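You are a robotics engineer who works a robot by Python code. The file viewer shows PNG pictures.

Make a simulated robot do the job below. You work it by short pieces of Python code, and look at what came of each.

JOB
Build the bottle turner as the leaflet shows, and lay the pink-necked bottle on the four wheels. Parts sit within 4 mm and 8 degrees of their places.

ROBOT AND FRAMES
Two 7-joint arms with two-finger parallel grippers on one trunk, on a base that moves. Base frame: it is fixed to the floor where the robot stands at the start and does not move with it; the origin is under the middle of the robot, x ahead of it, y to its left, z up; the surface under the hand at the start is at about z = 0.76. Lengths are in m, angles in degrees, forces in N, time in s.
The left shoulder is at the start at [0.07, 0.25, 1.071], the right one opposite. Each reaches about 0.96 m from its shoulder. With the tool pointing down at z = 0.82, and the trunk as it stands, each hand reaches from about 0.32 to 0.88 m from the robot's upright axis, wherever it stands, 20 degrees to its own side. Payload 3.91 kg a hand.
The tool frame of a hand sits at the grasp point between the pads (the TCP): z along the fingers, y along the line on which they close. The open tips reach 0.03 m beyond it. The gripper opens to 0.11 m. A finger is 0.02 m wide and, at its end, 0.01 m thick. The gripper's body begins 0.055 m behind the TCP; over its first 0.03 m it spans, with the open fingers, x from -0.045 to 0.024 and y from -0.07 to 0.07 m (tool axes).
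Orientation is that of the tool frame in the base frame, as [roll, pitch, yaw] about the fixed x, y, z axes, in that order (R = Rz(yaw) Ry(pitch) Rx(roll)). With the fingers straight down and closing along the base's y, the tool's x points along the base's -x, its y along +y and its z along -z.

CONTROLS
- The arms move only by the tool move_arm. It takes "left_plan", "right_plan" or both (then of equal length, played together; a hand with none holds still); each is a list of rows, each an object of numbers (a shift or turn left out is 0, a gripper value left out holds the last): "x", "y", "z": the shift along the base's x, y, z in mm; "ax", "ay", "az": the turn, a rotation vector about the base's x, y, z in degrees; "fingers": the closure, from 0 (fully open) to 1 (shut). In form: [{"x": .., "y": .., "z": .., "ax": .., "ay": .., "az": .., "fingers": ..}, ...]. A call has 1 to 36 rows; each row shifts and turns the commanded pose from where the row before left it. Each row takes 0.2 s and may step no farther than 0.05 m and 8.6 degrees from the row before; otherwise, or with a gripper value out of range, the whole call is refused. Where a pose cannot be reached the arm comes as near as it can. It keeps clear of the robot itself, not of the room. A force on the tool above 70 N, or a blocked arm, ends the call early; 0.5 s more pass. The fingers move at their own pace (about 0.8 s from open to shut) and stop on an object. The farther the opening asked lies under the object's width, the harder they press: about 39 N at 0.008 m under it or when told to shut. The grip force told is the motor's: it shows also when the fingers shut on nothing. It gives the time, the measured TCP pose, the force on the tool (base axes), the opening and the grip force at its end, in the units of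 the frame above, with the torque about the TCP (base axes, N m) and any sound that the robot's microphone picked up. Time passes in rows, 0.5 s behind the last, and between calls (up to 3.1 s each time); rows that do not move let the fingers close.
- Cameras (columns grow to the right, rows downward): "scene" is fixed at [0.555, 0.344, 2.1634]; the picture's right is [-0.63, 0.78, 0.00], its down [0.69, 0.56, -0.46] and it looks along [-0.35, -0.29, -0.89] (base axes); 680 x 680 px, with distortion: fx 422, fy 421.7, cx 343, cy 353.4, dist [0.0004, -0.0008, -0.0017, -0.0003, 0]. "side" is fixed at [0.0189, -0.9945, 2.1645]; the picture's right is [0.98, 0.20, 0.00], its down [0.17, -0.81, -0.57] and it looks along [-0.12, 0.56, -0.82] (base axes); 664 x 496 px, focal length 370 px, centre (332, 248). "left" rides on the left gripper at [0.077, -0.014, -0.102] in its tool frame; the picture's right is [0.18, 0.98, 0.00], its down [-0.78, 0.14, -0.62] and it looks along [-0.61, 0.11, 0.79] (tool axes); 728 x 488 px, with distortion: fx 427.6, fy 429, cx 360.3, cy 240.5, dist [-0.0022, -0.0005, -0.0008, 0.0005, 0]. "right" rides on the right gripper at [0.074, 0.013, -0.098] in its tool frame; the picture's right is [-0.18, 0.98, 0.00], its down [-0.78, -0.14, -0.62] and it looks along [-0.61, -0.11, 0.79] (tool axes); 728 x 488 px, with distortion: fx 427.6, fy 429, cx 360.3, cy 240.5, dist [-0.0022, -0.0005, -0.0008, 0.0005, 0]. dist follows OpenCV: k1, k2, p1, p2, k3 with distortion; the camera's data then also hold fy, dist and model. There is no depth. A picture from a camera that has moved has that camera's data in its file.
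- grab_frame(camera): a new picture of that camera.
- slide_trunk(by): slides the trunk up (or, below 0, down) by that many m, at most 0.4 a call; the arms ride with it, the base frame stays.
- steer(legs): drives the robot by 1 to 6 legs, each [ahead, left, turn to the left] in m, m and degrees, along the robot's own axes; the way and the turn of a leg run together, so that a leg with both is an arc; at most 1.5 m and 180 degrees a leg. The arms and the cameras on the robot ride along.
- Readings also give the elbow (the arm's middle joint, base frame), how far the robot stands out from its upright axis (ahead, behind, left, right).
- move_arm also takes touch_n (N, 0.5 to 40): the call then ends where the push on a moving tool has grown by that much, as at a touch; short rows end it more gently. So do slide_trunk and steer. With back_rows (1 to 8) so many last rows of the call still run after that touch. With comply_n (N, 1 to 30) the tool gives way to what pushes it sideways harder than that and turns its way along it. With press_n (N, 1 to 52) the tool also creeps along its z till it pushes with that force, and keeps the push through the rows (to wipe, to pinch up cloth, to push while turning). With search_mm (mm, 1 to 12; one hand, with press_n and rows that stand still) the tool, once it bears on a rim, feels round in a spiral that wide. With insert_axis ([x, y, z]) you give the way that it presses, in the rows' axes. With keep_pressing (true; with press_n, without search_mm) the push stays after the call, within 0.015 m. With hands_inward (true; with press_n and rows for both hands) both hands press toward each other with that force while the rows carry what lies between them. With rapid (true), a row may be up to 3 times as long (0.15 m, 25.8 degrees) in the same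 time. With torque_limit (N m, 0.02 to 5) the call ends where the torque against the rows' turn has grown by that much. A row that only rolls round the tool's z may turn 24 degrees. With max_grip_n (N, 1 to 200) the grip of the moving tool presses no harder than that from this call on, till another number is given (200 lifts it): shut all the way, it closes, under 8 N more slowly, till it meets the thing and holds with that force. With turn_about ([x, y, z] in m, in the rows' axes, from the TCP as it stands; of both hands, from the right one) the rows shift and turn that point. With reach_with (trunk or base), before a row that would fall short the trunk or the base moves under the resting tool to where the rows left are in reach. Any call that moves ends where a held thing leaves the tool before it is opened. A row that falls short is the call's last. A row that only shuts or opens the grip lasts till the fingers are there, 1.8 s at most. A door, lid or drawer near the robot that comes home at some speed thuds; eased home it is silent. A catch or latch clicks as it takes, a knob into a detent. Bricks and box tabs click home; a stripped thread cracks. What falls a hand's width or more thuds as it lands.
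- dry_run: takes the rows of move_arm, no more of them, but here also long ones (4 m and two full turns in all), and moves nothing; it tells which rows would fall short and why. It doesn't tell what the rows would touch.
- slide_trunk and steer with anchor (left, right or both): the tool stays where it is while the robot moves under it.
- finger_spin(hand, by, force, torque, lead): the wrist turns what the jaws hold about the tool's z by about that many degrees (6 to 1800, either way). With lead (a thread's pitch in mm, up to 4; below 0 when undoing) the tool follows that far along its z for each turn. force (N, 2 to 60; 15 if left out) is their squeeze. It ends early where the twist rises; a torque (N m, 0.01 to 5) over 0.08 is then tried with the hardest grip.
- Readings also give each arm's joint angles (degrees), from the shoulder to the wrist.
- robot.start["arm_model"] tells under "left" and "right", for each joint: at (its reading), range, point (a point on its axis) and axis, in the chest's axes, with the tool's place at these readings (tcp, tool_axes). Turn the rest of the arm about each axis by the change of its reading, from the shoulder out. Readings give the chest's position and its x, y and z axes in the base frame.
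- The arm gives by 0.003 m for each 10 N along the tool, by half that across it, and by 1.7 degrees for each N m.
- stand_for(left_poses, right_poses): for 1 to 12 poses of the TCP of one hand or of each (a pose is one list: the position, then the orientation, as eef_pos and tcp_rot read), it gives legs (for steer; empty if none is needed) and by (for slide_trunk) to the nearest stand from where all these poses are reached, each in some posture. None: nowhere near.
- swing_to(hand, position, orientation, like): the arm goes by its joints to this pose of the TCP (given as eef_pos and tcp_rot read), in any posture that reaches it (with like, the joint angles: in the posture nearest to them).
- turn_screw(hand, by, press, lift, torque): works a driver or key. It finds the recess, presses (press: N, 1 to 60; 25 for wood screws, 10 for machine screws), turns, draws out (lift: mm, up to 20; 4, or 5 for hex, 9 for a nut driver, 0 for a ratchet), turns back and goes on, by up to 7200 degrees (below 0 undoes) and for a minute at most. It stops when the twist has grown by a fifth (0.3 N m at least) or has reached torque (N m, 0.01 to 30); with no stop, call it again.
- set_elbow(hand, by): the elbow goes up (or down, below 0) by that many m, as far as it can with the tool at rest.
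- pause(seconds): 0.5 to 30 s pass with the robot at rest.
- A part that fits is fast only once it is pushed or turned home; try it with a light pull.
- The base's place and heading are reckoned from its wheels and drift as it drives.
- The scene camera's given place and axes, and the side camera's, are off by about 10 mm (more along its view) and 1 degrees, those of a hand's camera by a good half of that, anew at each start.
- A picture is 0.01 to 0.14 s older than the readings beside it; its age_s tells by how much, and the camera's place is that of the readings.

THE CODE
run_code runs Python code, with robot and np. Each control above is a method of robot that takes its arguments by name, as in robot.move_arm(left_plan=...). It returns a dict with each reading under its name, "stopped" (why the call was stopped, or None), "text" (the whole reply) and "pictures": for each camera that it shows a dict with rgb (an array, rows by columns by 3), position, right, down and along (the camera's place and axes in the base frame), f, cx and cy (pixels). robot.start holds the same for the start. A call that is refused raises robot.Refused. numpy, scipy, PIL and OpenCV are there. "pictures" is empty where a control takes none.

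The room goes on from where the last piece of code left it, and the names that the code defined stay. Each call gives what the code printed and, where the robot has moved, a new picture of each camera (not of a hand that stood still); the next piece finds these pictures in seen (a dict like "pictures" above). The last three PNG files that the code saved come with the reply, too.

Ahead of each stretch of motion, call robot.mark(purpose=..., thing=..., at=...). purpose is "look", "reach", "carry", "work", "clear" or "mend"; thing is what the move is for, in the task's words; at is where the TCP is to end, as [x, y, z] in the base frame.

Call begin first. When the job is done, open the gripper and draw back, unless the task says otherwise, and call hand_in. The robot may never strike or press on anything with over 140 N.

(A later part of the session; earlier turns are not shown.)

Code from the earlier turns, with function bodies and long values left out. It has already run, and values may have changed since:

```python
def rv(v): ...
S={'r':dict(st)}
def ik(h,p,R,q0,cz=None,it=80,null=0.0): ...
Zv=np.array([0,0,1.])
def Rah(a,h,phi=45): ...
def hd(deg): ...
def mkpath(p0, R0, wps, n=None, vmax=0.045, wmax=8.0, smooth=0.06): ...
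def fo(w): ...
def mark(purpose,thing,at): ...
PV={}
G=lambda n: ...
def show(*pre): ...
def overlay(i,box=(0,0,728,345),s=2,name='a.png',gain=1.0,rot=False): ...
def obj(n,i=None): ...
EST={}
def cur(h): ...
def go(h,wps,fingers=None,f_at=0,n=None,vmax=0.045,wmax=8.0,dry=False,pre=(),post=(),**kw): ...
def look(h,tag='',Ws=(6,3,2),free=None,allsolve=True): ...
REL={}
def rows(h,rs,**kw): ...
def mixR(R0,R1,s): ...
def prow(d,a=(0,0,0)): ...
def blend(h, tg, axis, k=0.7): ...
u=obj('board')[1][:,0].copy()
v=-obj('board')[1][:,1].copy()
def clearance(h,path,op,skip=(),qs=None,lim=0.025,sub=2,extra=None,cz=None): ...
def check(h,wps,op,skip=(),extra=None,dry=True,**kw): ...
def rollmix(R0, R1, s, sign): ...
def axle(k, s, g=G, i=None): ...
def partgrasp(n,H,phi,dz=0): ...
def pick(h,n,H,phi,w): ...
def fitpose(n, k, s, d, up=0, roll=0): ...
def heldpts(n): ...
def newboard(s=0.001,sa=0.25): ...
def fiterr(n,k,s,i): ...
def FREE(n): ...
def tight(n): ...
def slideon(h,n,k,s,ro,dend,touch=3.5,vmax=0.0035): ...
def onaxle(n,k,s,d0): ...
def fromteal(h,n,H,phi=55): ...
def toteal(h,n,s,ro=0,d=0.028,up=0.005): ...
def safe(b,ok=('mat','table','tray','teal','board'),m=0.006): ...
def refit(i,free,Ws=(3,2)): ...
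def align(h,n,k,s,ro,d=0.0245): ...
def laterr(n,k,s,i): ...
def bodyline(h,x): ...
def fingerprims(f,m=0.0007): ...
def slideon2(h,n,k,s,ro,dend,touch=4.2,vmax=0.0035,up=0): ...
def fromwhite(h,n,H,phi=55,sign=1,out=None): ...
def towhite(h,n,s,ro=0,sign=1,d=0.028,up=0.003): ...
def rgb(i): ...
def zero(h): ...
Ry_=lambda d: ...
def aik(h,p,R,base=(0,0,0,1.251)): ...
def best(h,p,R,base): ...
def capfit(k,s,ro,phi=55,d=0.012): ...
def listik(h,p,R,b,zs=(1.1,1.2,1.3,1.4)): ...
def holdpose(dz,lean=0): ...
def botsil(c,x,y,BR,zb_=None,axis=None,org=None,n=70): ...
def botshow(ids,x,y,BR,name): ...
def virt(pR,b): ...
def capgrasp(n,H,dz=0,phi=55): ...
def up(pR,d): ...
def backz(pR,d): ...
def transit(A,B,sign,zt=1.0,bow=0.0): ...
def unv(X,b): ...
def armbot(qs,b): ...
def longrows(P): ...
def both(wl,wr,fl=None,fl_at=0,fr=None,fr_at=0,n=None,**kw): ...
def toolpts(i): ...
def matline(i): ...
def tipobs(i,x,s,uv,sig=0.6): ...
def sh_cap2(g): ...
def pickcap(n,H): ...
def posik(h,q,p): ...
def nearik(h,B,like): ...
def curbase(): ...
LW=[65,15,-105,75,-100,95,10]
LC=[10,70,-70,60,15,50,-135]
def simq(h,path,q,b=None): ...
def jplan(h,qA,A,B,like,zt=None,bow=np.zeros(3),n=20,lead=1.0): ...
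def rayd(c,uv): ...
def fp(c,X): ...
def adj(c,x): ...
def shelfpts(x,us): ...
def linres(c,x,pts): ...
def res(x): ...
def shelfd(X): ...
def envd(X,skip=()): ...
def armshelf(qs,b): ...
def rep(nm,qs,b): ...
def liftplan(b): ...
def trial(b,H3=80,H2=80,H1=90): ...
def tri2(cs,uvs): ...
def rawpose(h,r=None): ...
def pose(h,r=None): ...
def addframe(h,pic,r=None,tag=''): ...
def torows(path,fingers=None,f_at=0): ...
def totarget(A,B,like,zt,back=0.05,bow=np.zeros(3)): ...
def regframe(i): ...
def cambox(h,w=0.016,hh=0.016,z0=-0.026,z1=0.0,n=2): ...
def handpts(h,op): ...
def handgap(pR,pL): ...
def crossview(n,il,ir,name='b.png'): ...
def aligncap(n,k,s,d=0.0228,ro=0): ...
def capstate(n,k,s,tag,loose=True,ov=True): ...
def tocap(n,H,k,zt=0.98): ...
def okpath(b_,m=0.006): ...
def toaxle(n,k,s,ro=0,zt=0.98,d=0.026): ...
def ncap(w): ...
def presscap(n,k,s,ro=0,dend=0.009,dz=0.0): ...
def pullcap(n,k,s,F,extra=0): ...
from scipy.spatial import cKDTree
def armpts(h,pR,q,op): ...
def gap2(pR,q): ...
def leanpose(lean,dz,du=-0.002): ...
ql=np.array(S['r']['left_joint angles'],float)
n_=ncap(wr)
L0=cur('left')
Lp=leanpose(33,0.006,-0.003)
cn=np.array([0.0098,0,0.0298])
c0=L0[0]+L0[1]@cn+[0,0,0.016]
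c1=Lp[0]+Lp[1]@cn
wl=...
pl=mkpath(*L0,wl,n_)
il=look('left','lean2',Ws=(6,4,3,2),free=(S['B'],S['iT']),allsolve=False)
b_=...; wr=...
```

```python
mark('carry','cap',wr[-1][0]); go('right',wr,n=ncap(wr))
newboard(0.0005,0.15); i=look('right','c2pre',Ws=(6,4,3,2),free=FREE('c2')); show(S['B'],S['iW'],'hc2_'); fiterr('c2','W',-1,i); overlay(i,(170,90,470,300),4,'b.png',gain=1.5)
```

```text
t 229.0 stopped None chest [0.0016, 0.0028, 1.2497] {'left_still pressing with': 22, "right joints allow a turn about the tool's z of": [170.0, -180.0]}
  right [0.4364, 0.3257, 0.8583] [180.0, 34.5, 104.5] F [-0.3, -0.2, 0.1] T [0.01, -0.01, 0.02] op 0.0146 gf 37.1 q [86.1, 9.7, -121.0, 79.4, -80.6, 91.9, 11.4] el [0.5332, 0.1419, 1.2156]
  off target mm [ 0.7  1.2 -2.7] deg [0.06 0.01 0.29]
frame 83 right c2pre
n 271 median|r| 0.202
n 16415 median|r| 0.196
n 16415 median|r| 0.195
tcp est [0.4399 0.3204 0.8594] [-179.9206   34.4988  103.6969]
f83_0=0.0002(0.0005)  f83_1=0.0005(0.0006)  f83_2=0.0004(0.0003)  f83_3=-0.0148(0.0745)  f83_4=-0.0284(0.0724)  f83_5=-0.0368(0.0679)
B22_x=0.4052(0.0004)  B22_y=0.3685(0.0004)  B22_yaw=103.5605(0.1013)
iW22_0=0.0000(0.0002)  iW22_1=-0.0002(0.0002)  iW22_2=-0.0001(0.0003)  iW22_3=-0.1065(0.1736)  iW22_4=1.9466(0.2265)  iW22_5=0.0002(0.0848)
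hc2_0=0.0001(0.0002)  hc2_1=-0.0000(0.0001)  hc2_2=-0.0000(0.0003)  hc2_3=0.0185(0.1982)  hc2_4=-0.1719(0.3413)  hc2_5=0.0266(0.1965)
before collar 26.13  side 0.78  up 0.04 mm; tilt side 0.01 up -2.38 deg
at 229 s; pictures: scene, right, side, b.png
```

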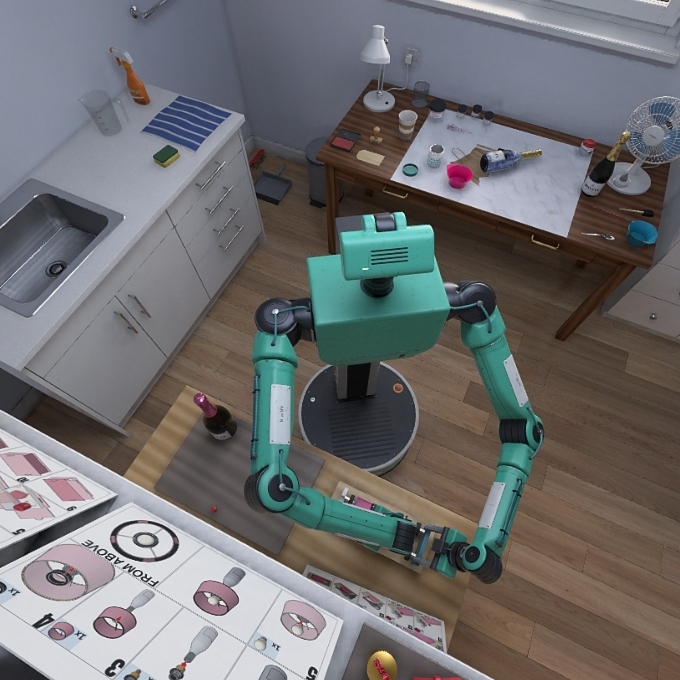

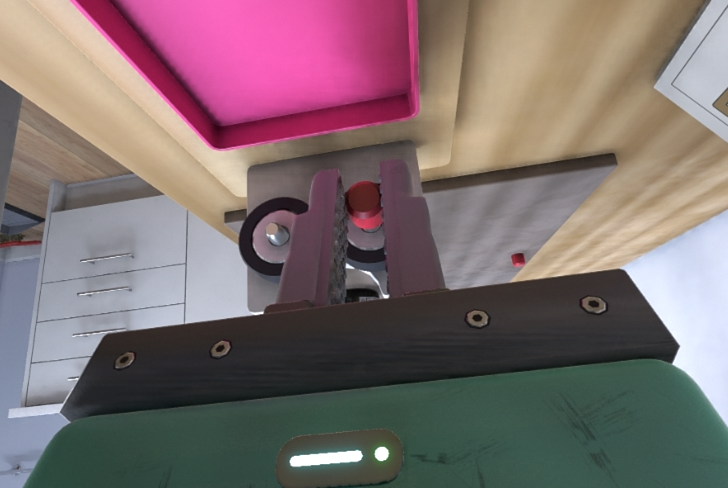

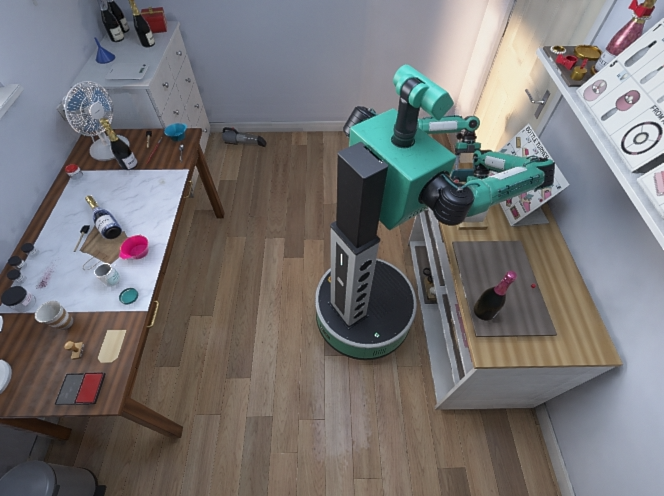

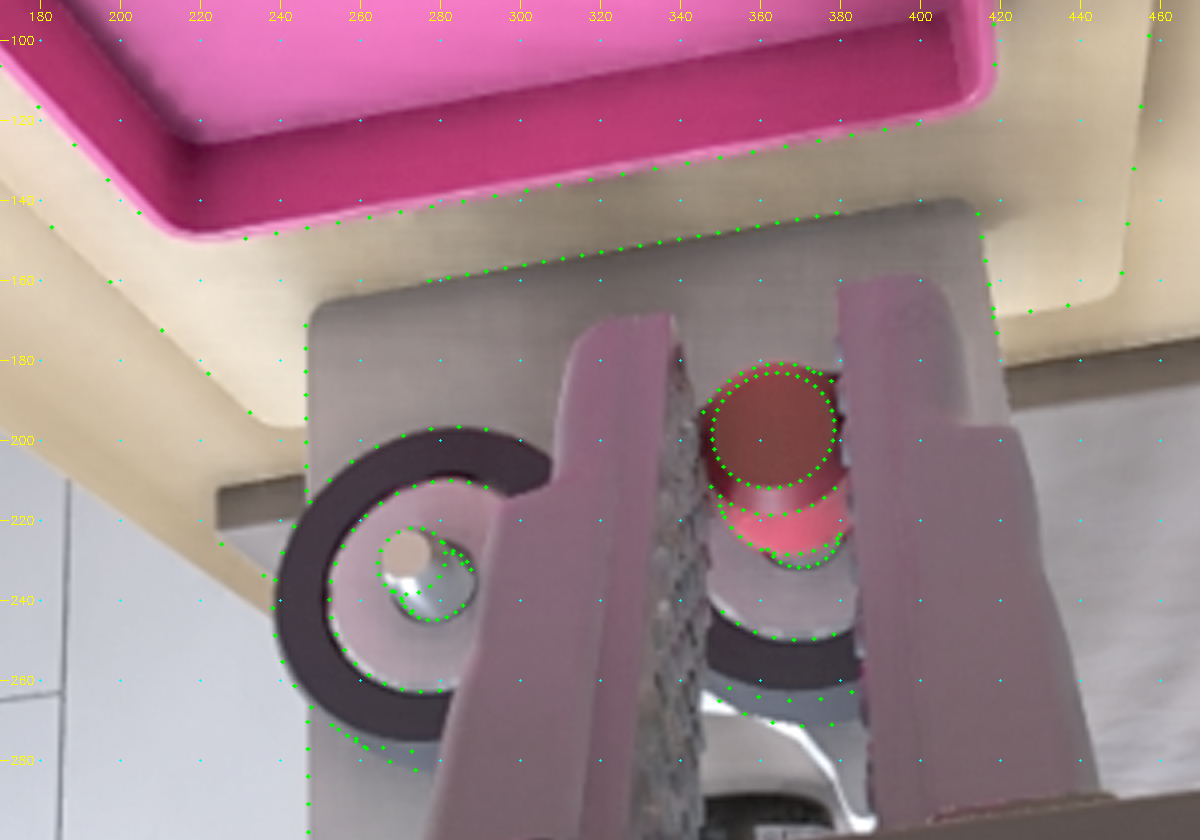

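```python
def tiltfit(n,k,s,d,tp,to):
    key=S['i'+k]+'4'; sv=PV[key]; tn=REL[n](G)[0]
    PV[key]=tp; p,R=fitpose(n,k,s,d); m=p+R@tn; PV[key]=to; R=fitpose(n,k,s,d)[1]; PV[key]=sv
    return m-R@tn,R
def presswhite(n,s,tend=-1.9,dend=0.009):
    k='W'; c,a=axle(k,s); t0=G(S['iW']+'4'); W1=tiltfit(n,k,s,0.0215,t0,-0.7); W2=tiltfit(n,k,s,0.0185,tend+0.4,tend+0.5); W3=tiltfit(n,k,s,dend,tend,tend+0.2)
    mark('work','cap',tiltfit(n,k,s,0.013,tend,tend)[0]); blend('right',W1,a,0.7)
    r=go('right',[W1+(1.2,),W2,W3],vmax=0.003,touch_n=14,post=[{},{}])
    oldk=S['iW']; newboard(0.0005,0.15); PV[S['iW']+'4']=tend
    i,d=capstate(n,k,s,'on',loose=False); c,a=axle(k,s); return r.get('heard'),np.array(r.get('right_mean force',r['right_ft_force']))@a,d
hrd,F,d=presswhite('c2',-1); print(hrd,F,d)
```

```text
t 231.7 stopped None chest [0.0007, 0.0043, 1.2498] {'left_mean force': [-0.38, 0.93, 21.52], 'left_still pressing with': 22, 'right_mean force': [-1.0, 6.13, 0.77], "right joints allow a turn about the tool's z of": [160.0, -180.0]}
  right [0.4405, 0.3074, 0.8649] [179.9, 33.1, 103.8] F [-0.6, 5.0, 0.7] T [0.08, 0.0, 0.04] op 0.0146 gf 37.3 q [87.2, 13.1, -121.1, 84.6, -81.6, 90.1, 13.4] el [0.55, 0.1202, 1.2203]
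  off target mm [0.4 2.1 2. ] deg [ 0.15 -0.05 -0.53]
frame 84 right c2on
n 327 median|r| 0.322
n 313 median|r| 0.317
tcp est [0.444  0.3022 0.8642] [-179.9932   33.0303  103.2203]
f84_0=-0.0006(0.0004)  f84_1=0.0002(0.0005)  f84_2=0.0002(0.0002)  f84_3=-0.0198(0.0660)  f84_4=-0.0173(0.0658)  f84_5=0.0593(0.0561)
before collar 13.63  side -0.14  up -0.17 mm; tilt side -0.43 up 2.48 deg

B24_x=0.4054(0.0004)  B24_y=0.3685(0.0004)  B24_yaw=103.6032(0.1089)  iW24_4=-4.3850(0.1145)
force along axle -5.0 (mean -6.2)
None -6.233367107320487 0.013628465392667207
at 232 s; pictures: scene, right, side, a.png
```

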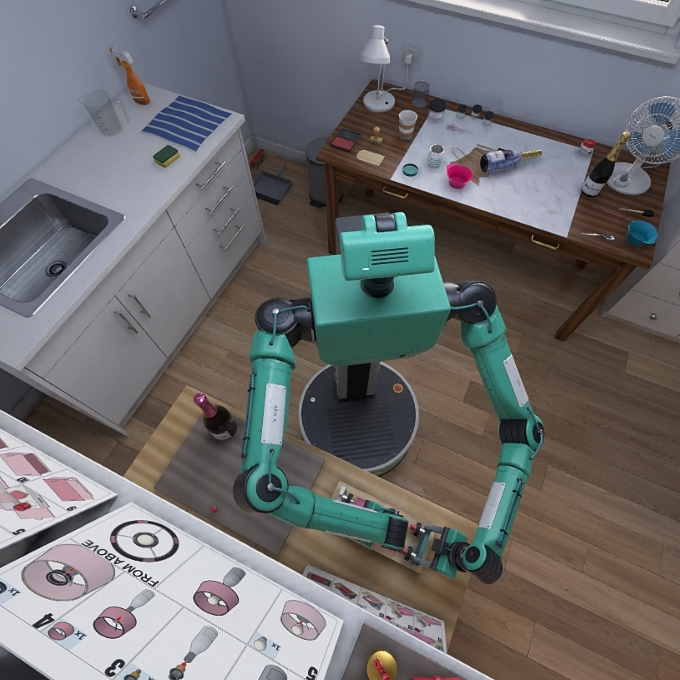

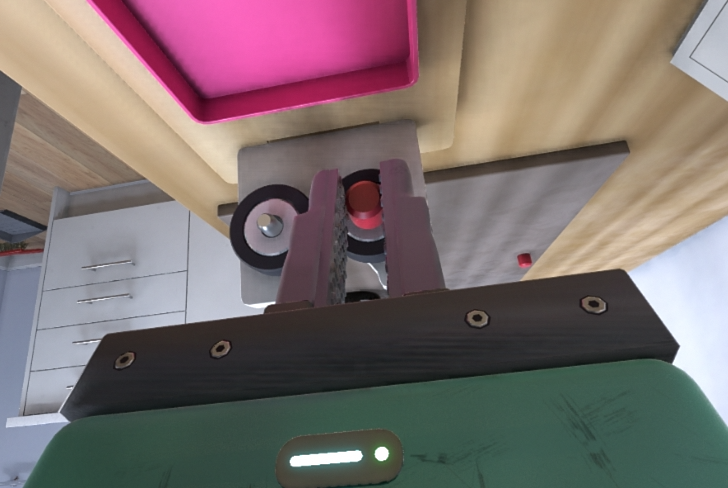

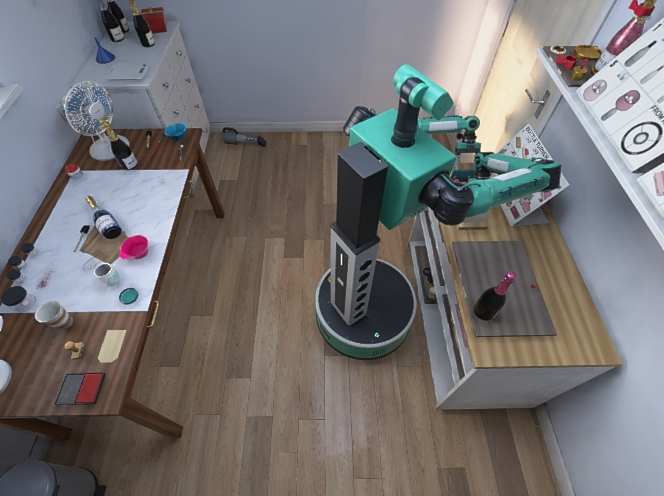

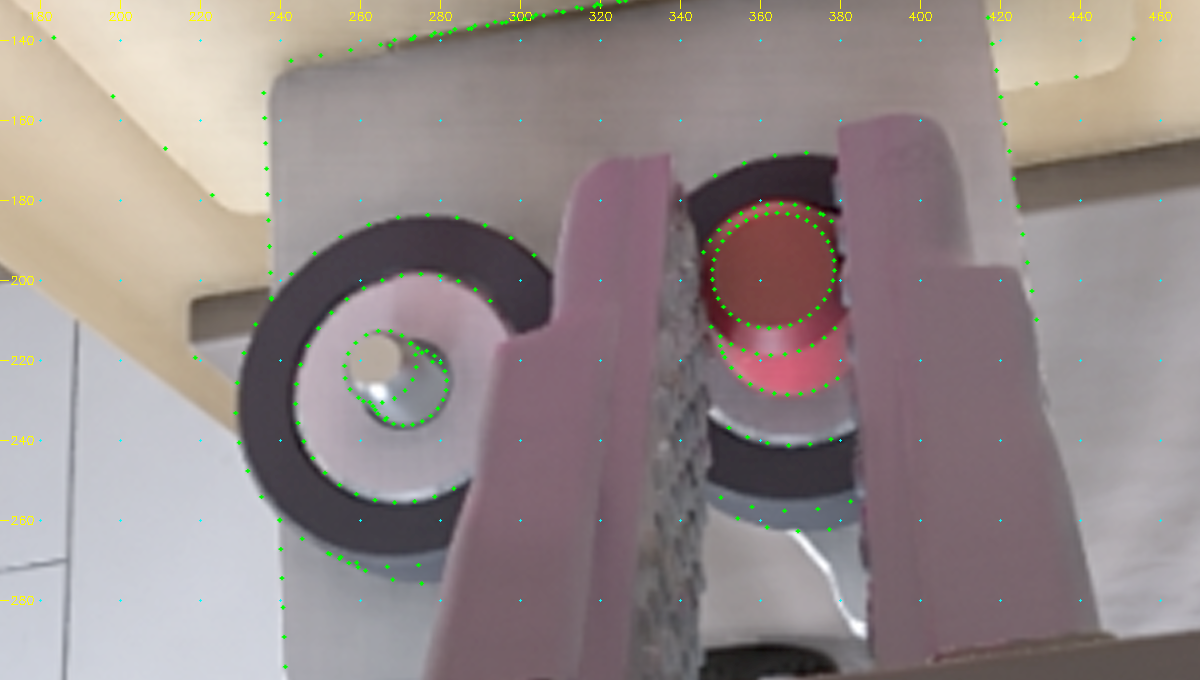

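```python
def pushmore(n,k,s,D,rot):
    p,R=cur('right'); tn=REL[n](G)[0]; m=p+R@tn; R1=mixR(R,fitpose(n,k,s,0.013)[1],rot)
    r=go('right',[(m-D*u-R1@tn,R1)],n=3,touch_n=7,post=[{},{}])
    i,d=capstate(n,k,s,'on2',loose=False); c,a=axle(k,s); show(S['iW']); return r.get('heard'),np.array(r.get('right_mean force',r['right_ft_force']))@a,d
hrd,F,d=pushmore('c2','W',-1,0.0033,0.8); print(hrd,F,d)
```

```text
t 232.8 stopped None chest [0.0006, 0.0047, 1.2498] {'left_mean force': [0.4, 0.58, 21.09], 'left_still pressing with': 22, 'right_mean force': [-2.25, 8.88, 1.33], "right joints allow a turn about the tool's z of": [160.0, -180.0], 'heard': 'snap'}
  right [0.4404, 0.3052, 0.8656] [-179.9, 31.1, 104.4] F [-2.4, 9.4, 1.6] T [0.11, 0.06, -0.03] op 0.0146 gf 36.9 q [87.6, 14.5, -120.8, 86.7, -82.6, 88.4, 13.8] el [0.5534, 0.1129, 1.2241]
  off target mm [-0.3  1.1  0.5] deg [-0.07  0.07  0.04]
frame 85 right c2on2
n 283 median|r| 0.322
n 307 median|r| 0.287
tcp est [0.4441 0.2998 0.8654] [-179.9126   30.9683  103.6291]
f85_0=0.0004(0.0004)  f85_1=0.0004(0.0005)  f85_2=0.0001(0.0002)  f85_3=0.0442(0.0684)  f85_4=-0.0430(0.0656)  f85_5=0.0045(0.0569)
before collar 12.72  side -0.16  up -0.25 mm; tilt side 0.00 up 1.37 deg

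B25_x=0.4051(0.0004)  B25_y=0.3685(0.0004)  B25_yaw=103.5512(0.1025)  iW25_4=-5.3382(0.1159)
force along axle -9.8 (mean -9.2)
iW25_0=0.0006(0.0001)  iW25_1=-0.0004(0.0002)  iW25_2=0.0009(0.0002)  iW25_3=-0.0565(0.1652)  iW25_4=-5.3382(0.1159)  iW25_5=0.0678(0.0815)
snap -9.24409895097627 0.012724082265450342
at 233 s; pictures: scene, side, a.png
```

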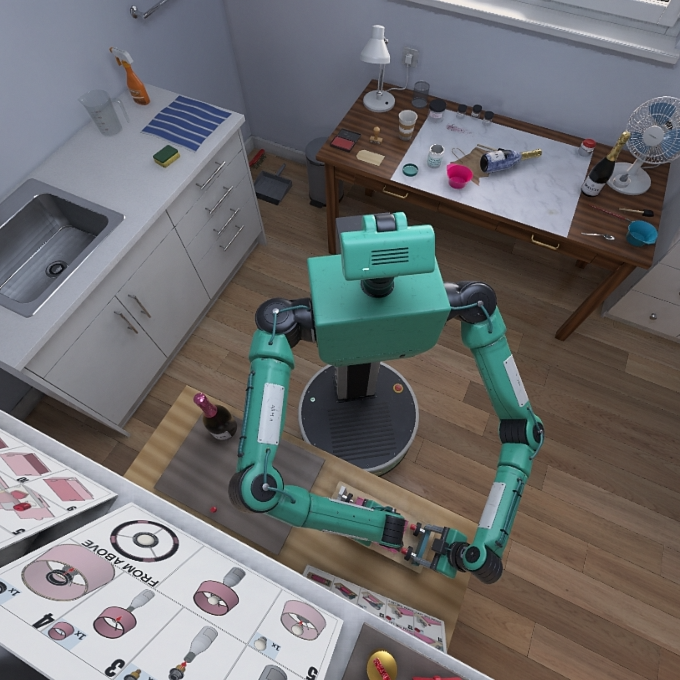

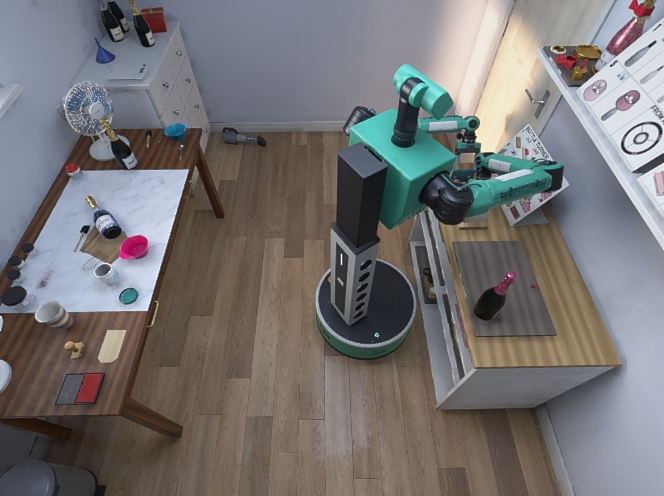

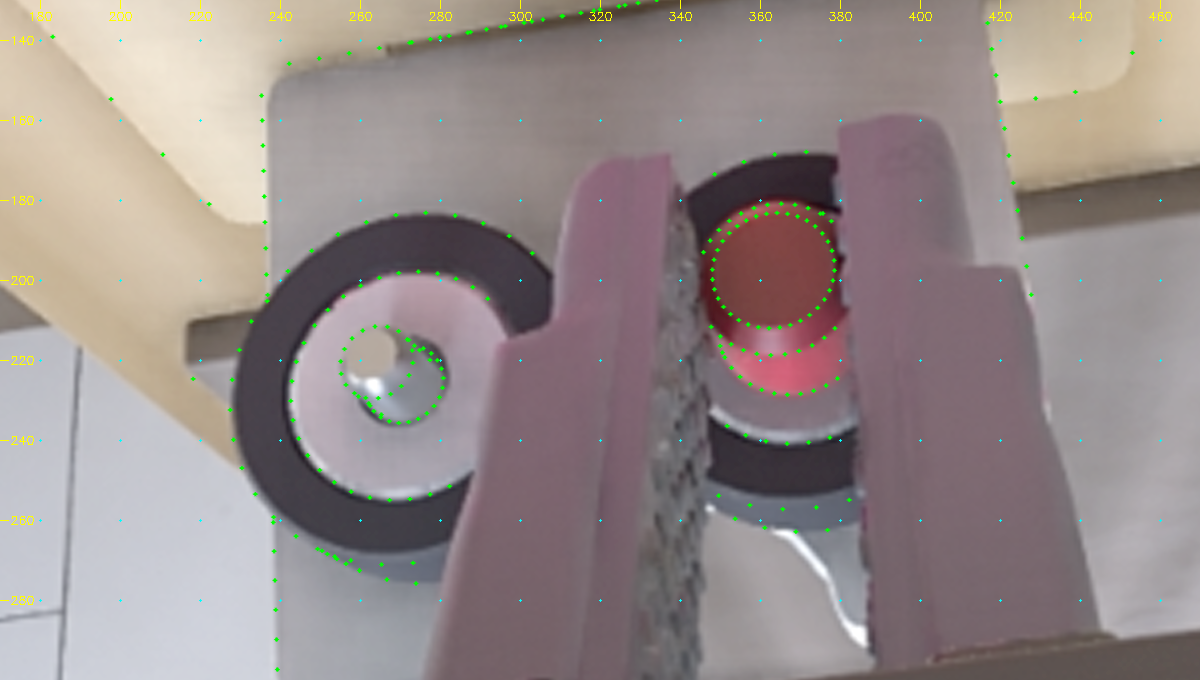

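```python
def pullwhite(n,s,F,d):
    p,R=cur('right'); EST['right']=(p+F*0.00047*u+[0,0,-0.0007],R)
    W1=tiltfit(n,'W',s,d,-2.5,-2.0); W2=tiltfit(n,'W',s,d+0.0018,3.0,3.0)
    r=go('right',[W1,W2],vmax=0.0045,wmax=2.2,post=[{},{}])
    newboard(0.0005,0.15); PV[S['iW']+'4']=3.0
    i,d2=capstate(n,'W',s,'pull',loose=False); show(S['iW']); c,a=axle('W',s); return np.array(r['right_mean force'])@a,d2
print(pullwhite('c2',-1,F,d))
```

```text
t 234.5 stopped None chest [0.001, 0.0017, 1.2503] {'left_mean force': [-0.89, 1.74, 22.27], 'left_still pressing with': 22, 'right_mean force': [-0.83, -3.5, 4.17], "right joints allow a turn about the tool's z of": [170.0, -180.0]}
  right [0.4383, 0.316, 0.8573] [-179.9, 38.6, 104.4] F [-1.1, -4.7, 5.2] T [-0.2, 0.01, -0.06] op 0.0146 gf 36.7 q [85.4, 9.0, -122.0, 78.1, -79.7, 94.8, 10.9] el [0.5308, 0.1429, 1.2083]
  off target mm [ 1.2 -1.7  0.6] deg [-0.67 -0.08  0.02]
frame 86 right c2pull
n 294 median|r| 0.225
n 294 median|r| 0.225
tcp est [0.4417 0.3101 0.8571] [-179.8115   38.5819  103.6702]
f86_0=-0.0000(0.0004)  f86_1=-0.0002(0.0005)  f86_2=0.0002(0.0002)  f86_3=-0.0029(0.0537)  f86_4=0.0264(0.0608)  f86_5=0.0115(0.0543)
before collar 13.37  side 0.04  up -0.05 mm; tilt side -0.06 up 0.80 deg

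B27_x=0.4051(0.0004)  B27_y=0.3685(0.0004)  B27_yaw=103.5592(0.1044)  iW27_4=2.8457(0.2016)
force along axle 4.6 (mean 3.4)
iW27_0=-0.0001(0.0002)  iW27_1=-0.0003(0.0002)  iW27_2=0.0001(0.0003)  iW27_3=-0.0915(0.1704)  iW27_4=2.8457(0.2016)  iW27_5=0.0012(0.0801)
(np.float64(3.408326231107294), np.float64(0.013374919559896442))
at 235 s; pictures: scene, right, side, a.png
```

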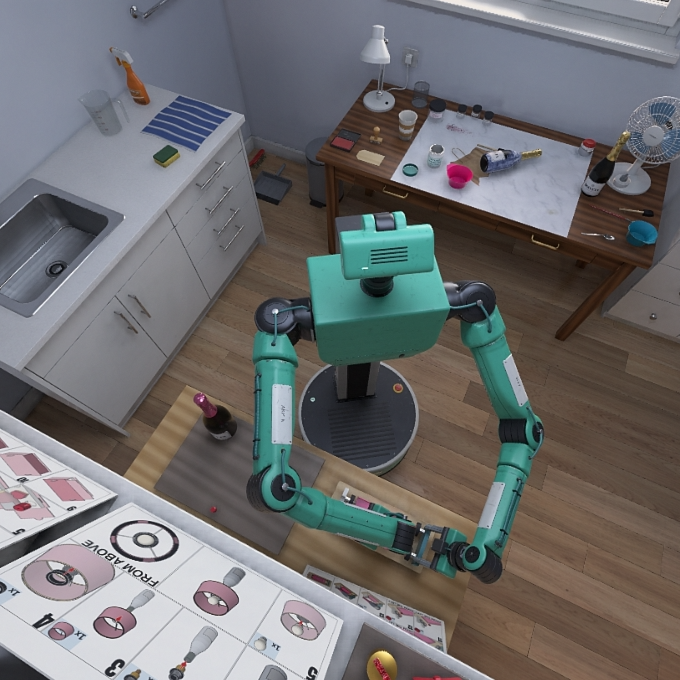

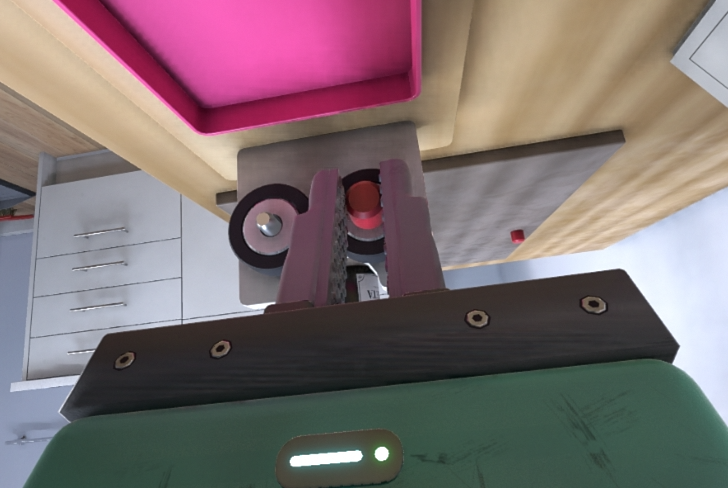

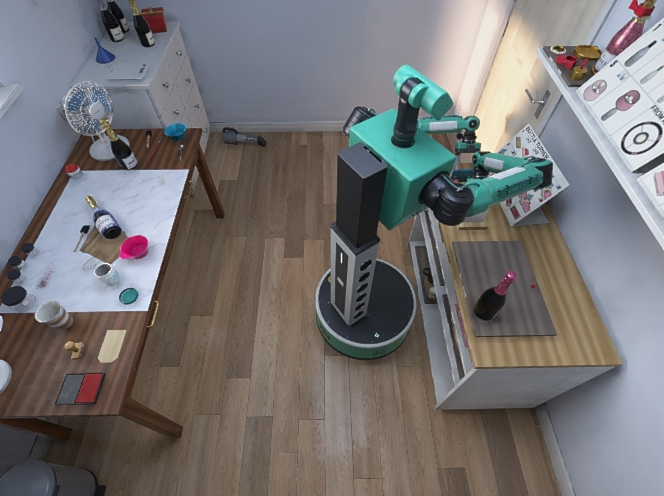

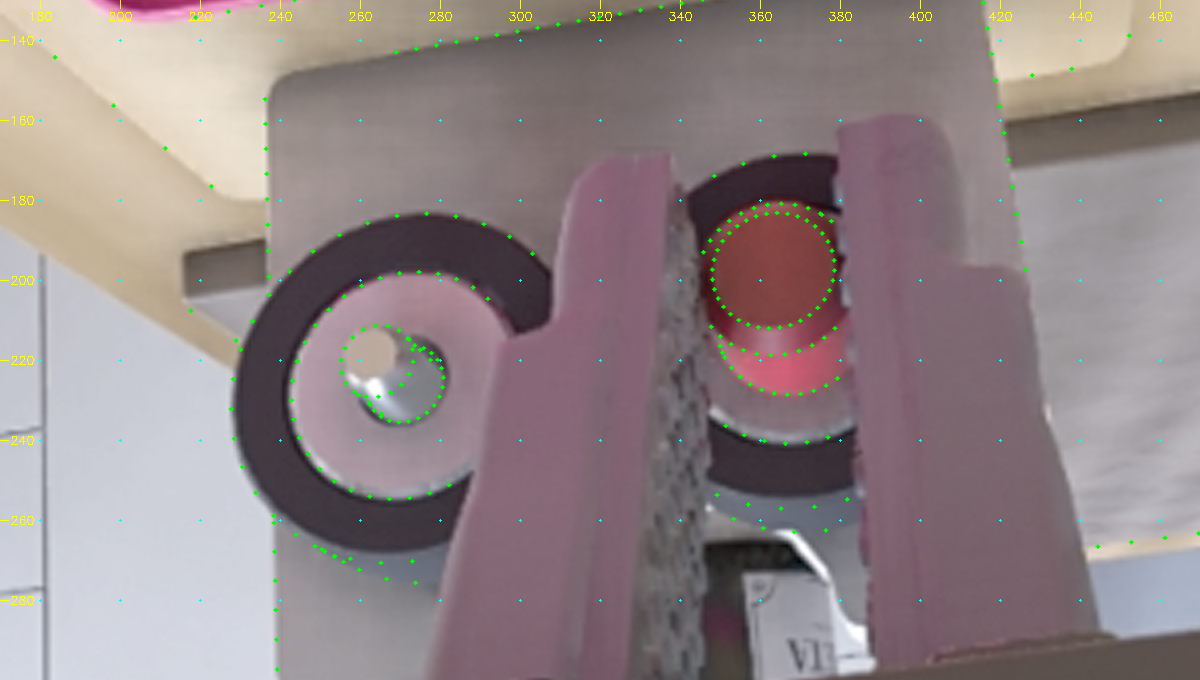

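```python
mark('clear','cap',cur('right')[0])
rows('right',[{'fingers':fo(0.03)}]); EST.pop('right')
onaxle('c2','W',-1,0.013); S['held']=None; newboard(0.0005,0.15); PV[S['iW']+'4']=2.2
i=look('right','c2rel',Ws=(5,3,2),free=('onc2',S['iW'],S['B']),allsolve=False); show('onc2',S['iW'])
def tocapW(n,H):
    A=cur('right'); Ap=(A[0]+0.008*u+[0,0,0.05],A[1]); g=capgrasp(n,H); Bp=(g[0]-0.012*hd(H)+[0,0,0.036],g[1])
    w=totarget(Ap,Bp,LC,0.955,back=0)
    return [Ap+(2.5,)]+w[:-2]+[w[-2]+(1.3,),w[-1]+(2,)]
def mingap(wr):
    P=mkpath(*cur('right'),wr); qs=simq('right',P,np.array(S['r']['right_joint angles'],float)); g_=min(gap2(p,q) for p,q in zip(P,qs)); print(g_); return g_[0]
wr=tocapW('c1',90); b_=check('right',wr,0.03,skip=('c2',),n=ncap(wr))
if okpath(b_) and mingap(wr)>0.012:
    mark('reach','cap',capgrasp('c1',90)[0]); go('right',wr,n=ncap(wr))
    i=look('right','prec1',Ws=(8,5,3,2),free=('c1x','c1y')); overlay(i)
```

```text
t 235.2 stopped None chest [0.0017, 0.0019, 1.2506] {'left_mean force': [-1.33, 0.59, 22.55], 'left_still pressing with': 22, 'right_mean force': [-0.21, -2.1, 1.9], "right joints allow a turn about the tool's z of": [170.0, -180.0]}
  right [0.4387, 0.3167, 0.8556] [179.9, 38.3, 104.3] F [0.2, -0.2, 0.6] T [0.01, -0.02, -0.01] op 0.0296 gf 0.0 q [85.3, 8.9, -122.0, 78.1, -80.0, 94.5, 11.0] el [0.5302, 0.1439, 1.2059]
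frame 87 right c2rel
n 307 median|r| 0.361
tcp est [0.4421 0.3119 0.8552] [-179.9176   38.422   103.7449]
f87_0=-0.0006(0.0004)  f87_1=-0.0003(0.0005)  f87_2=-0.0003(0.0002)  f87_3=-0.1835(0.0572)  f87_4=-0.0019(0.0624)  f87_5=0.0424(0.0560)
onc2=0.0125(0.0003)
iW28_0=-0.0000(0.0002)  iW28_1=-0.0003(0.0002)  iW28_2=0.0006(0.0003)  iW28_3=0.1911(0.1623)  iW28_4=2.4073(0.2236)  iW28_5=-0.1120(0.0825)
 23 [  53.   92. -107.   92.   14.   36. -136.] margin [79. 33. 26. 48. 87. 18. 36.] bottle 0.079 shelf 0.056 step 10.0 [ 0.53 -0.39  1.24]
25 rows, max step [34.2  7.9] every row is in reach
0 [0.442 0.312 0.855] [  85.    9. -122.   77.  -80.   95.   10.] 0.0001 [0.53 0.14 1.21]
4 [0.445 0.312 0.913] [  90.   13. -120.   82.  -76.   97.    9.] 0.0 [0.55 0.12 1.24]
8 [0.487 0.243 0.948] [  90.   35. -111.   91.  -65.   91.  -14.] 0.0 [ 0.62 -0.01  1.24]
12 [0.531 0.171 0.959] [  83.   56. -103.   95.  -52.   83.  -38.] 0.0 [ 0.63 -0.16  1.22]
16 [0.58  0.091 0.95 ] [ 71.  75. -98.  96. -35.  70. -65.] 0.0 [ 0.59 -0.29  1.21]
20 [ 0.639 -0.006  0.909] [  59.   90.  -99.   95.  -11.   52. -102.] 0.0001 [ 0.54 -0.38  1.24]
24 [ 0.687 -0.084  0.844] [  54.   93. -107.   92.   12.   37. -133.] 0.0 [ 0.52 -0.39  1.25]
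25 [ 0.69  -0.09   0.836] [  53.   92. -107.   92.   14.   36. -136.] 0.0 [ 0.53 -0.39  1.24]
clearance: finger/w1 6@0.0, finger/w3 7@0.0, finger/white 10@0.5
(np.float64(0.015), 'finger', 'camera')
t 241.4 stopped None chest [0.0014, -0.0012, 1.2488] {'left_still pressing with': 22, "right joints allow a turn about the tool's z of": [300.0, -40.0]}
  right [0.6917, -0.0818, 0.8382] [-180.0, -55.0, 90.6] F [-0.4, 0.0, 0.6] T [0.02, 0.01, 0.03] op 0.0296 gf 0.0 q [47.7, 92.3, -100.7, 92.4, 13.1, 34.9, -134.5] el [0.5277, -0.3901, 1.2435]
  off target mm [ 0.5 -1.1  2. ] deg [-0.    0.   -0.14]
frame 88 right prec1
n 80 median|r| 0.097
n 17716 median|r| 0.201
n 17716 median|r| 0.199
tcp est [ 0.691  -0.0912  0.8382] [-179.8896  -55.0861   89.7927]
f88_0=0.0005(0.0003)  f88_1=-0.0004(0.0004)  f88_2=0.0002(0.0006)  f88_3=0.0253(0.1099)  f88_4=0.0558(0.1047)  f88_5=0.0159(0.0946)
at 241 s; pictures: scene, right, side, a.png
```

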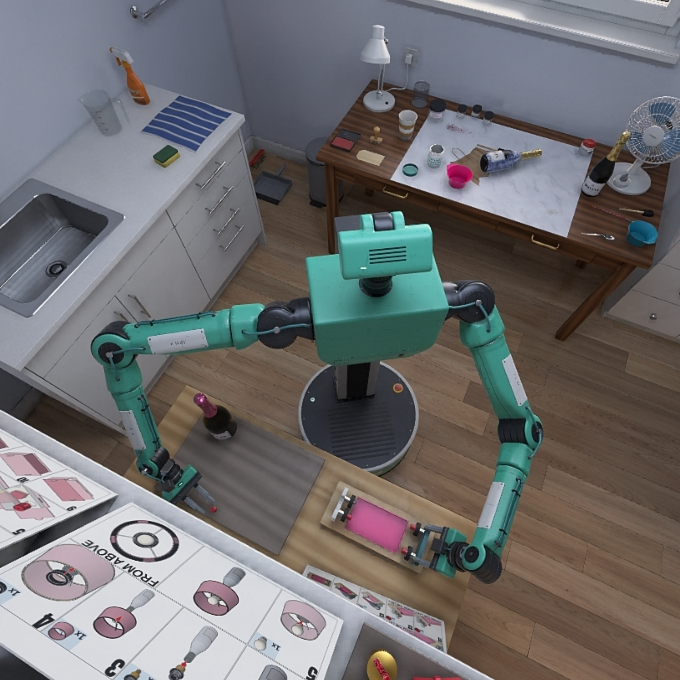

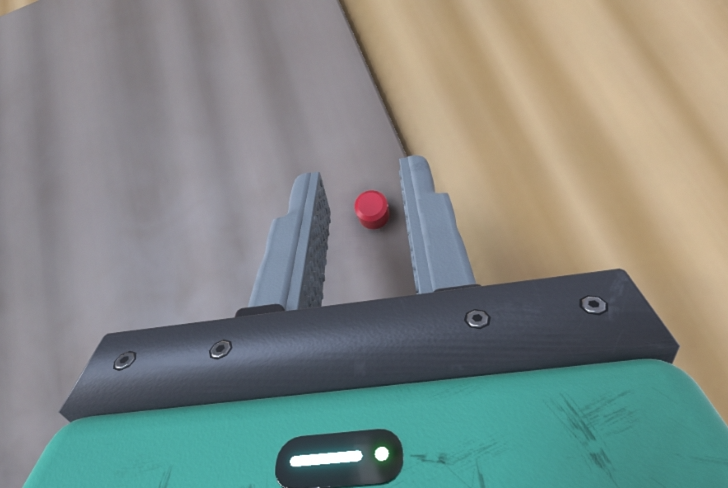

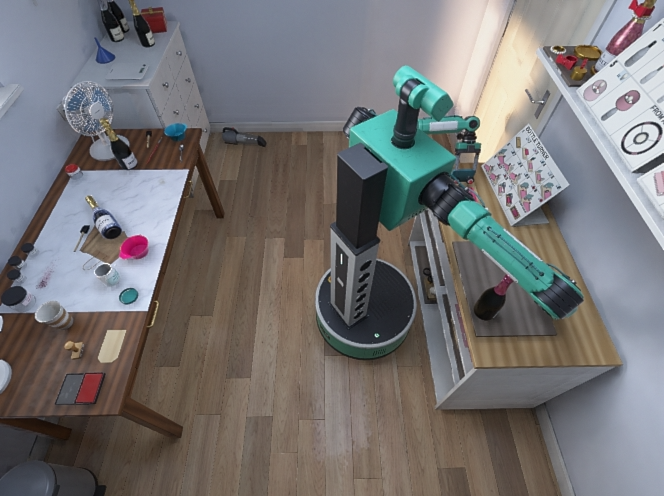

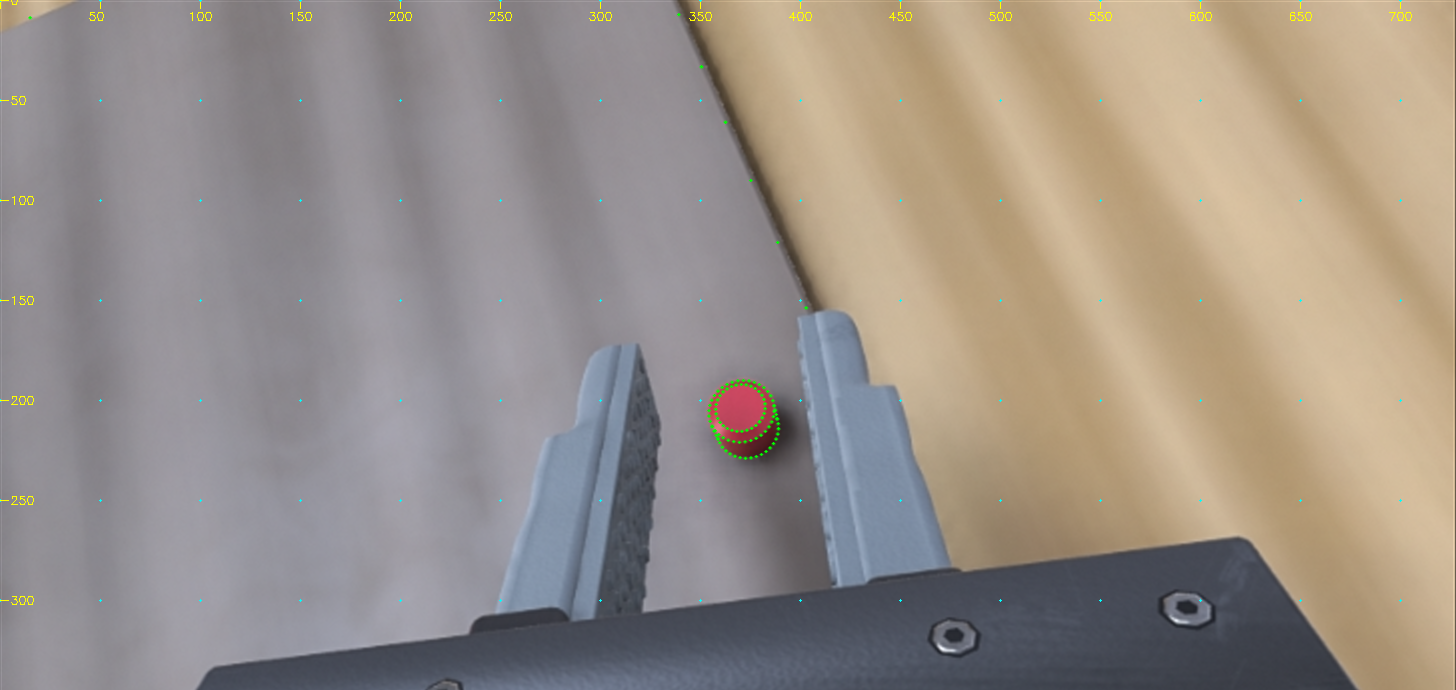

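```python
ig=pickcap('c1',90); S['held']='c1'
if abs(S['r']['right_opening']-0.015)<0.002:
    Ap=up(cur('right'),0.036); B=tiltfit('c1','W',1,0.026,2.2,-0.5); B=up(B,0.0005); Bp=(B[0]+0.005*u+[0,0,0.04],B[1]); w=totarget(Ap,Bp,LW,0.96,back=0)
    wr=[Ap+(1.5,)]+w[:-1]+[w[-1]+(1.6,),B+(3,)]; b_=check('right',wr,0.015,skip=('c1',),extra=heldpts('c1'),n=ncap(wr))
    if okpath(b_) and mingap(wr)>0.012:
        mark('carry','cap',wr[-1][0]); go('right',wr,n=ncap(wr))
        newboard(0.0005,0.15); i=look('right','c1pre',Ws=(6,4,3,2),free=FREE('c1')); show(S['B'],S['iW'],'hc1_','onc'); fiterr('c1','W',1,i); overlay(i,(250,90,550,300),4,'b.png',gain=1.5)
```

```text
t 242.7 stopped None chest [0.0016, -0.001, 1.2488] {'left_still pressing with': 22, "right joints allow a turn about the tool's z of": [320.0, -30.0]}
  right [0.6913, -0.0666, 0.7992] [180.0, -55.2, 90.5] F [-0.5, 0.3, 1.4] T [0.0, -0.01, 0.0] op 0.0296 gf 0.1 q [45.5, 86.9, -101.6, 88.3, 19.0, 34.6, -140.5] el [0.5439, -0.3688, 1.2158]
  off target mm [ 0.3  2.1 -1. ] deg [ 0.2  -0.   -0.23]
t 243.3 stopped None chest [0.0015, -0.0011, 1.2488] {'left_mean force': [-3.46, 0.44, 22.53], 'left_still pressing with': 22, 'right_mean force': [-0.21, -0.29, -0.09], "right joints allow a turn about the tool's z of": [320.0, -30.0]}
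  right [0.6905, -0.0681, 0.7997] [-179.9, -55.1, 90.8] F [-0.4, 0.6, 0.5] T [-0.01, 0.01, 0.01] op 0.0151 gf 38.5 q [45.5, 86.9, -101.6, 88.2, 18.3, 35.0, -140.2] el [0.5439, -0.3688, 1.2158]
frame 89 right c1grip
n 69 median|r| 0.126
n 65 median|r| 0.134
tcp est [ 0.6897 -0.077   0.7997] [179.9662 -55.0877  90.3222]
f89_0=-0.0003(0.0003)  f89_1=-0.0001(0.0009)  f89_2=-0.0004(0.0007)  f89_3=0.0010(0.1184)  f89_4=-0.0120(0.1183)  f89_5=-0.0169(0.1109)
c1x=0.6902(0.0000)  c1y=-0.0609(0.0000)  c1gx=0.6896(0.0003)  c1gy=-0.0612(0.0009)
in hand [-0.0133 -0.0001  0.0286] [ 0.82    0.0003 -0.5723] corner [-0.01    0.      0.0307]
 23 [  88.   10. -118.   86.  -78.   95.   18.] margin [82. 33. 29. 41. 86. 20. 38.] bottle 0.061 shelf 0.077 step 11.0 [0.54 0.14 1.23]
27 rows, max step [44.1  7.9] every row is in reach
0 [ 0.69  -0.077  0.8  ] [  45.   87. -102.   88.   19.   35. -141.] 0.0001 [ 0.54 -0.37  1.22]
4 [ 0.649 -0.023  0.895] [  50.   93.  -96.   99.    4.   40. -115.] 0.0001 [ 0.53 -0.39  1.25]
8 [0.565 0.089 0.953] [ 57.  82. -89. 103. -20.  54. -71.] 0.0001 [ 0.56 -0.34  1.21]
12 [0.501 0.176 0.962] [ 71.  64. -92. 101. -42.  69. -36.] 0.0 [ 0.61 -0.22  1.18]
16 [0.455 0.237 0.949] [  81.   44. -101.   97.  -59.   81.  -12.] 0.0 [ 0.63 -0.08  1.2 ]
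20 [0.418 0.287 0.925] [  88.   23. -111.   92.  -71.   90.    7.] 0.0 [0.59 0.06 1.23]
24 [0.397 0.314 0.891] [  87.   10. -118.   85.  -79.   94.   18.] 0.0 [0.54 0.14 1.22]
27 [0.398 0.31  0.857] [  84.    9. -119.   83.  -81.   93.   17.] 0.0 [0.53 0.14 1.2 ]
clearance: part/mat 0@0.0, finger/mat 2@0.0, part/table 5@0.0, part/white 6@26.5, finger/table 7@0.0, finger/white 8@27.0, part/w1 13@27.0, finger/w1 16@27.0, finger/w3 17@27.0, finger/c2 17@26.5, part/w3 21@27.0, body/mat 22@0.0
(np.float64(0.029), 'body', 'camera')
t 249.8 stopped None chest [0.0026, 0.0027, 1.2503] {'left_still pressing with': 22, "right joints allow a turn about the tool's z of": [160.0, -190.0]}
  right [0.3928, 0.315, 0.8569] [-180.0, 34.3, 104.1] F [-0.2, -0.2, -0.4] T [0.02, 0.01, 0.0] op 0.0151 gf 38.3 q [89.5, 5.8, -126.5, 84.1, -74.9, 86.3, 16.6] el [0.5179, 0.1598, 1.2356]
  off target mm [-1.1  0.1 -0.6] deg [0.11 0.03 0.01]
frame 90 right c1pre
n 319 median|r| 0.175
n 18100 median|r| 0.199
n 18096 median|r| 0.198
tcp est [0.3974 0.3104 0.8567] [-179.9446   34.4207  103.4992]
f90_0=0.0002(0.0005)  f90_1=-0.0002(0.0005)  f90_2=0.0002(0.0003)  f90_3=-0.0316(0.0818)  f90_4=-0.0510(0.0762)  f90_5=0.1088(0.0865)
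B29_x=0.4056(0.0004)  B29_y=0.3687(0.0004)  B29_yaw=103.5350(0.1114)
iW29_0=-0.0000(0.0002)  iW29_1=-0.0001(0.0002)  iW29_2=0.0003(0.0003)  iW29_3=0.2790(0.1522)  iW29_4=2.4624(0.2197)  iW29_5=-0.0496(0.0873)
hc1_0=0.0001(0.0002)  hc1_1=-0.0000(0.0001)  hc1_2=0.0001(0.0003)  hc1_3=0.0150(0.1978)  hc1_4=-0.0726(0.3394)  hc1_5=0.0219(0.1958)
onc4=0.0135(0.0001)  onc3=0.0136(0.0002)  onc2=0.0125(0.0002)
before collar 26.77  side -0.58  up -0.16 mm; tilt side 0.16 up -2.88 deg
at 250 s; pictures: scene, right, side, a.png, b.png
```

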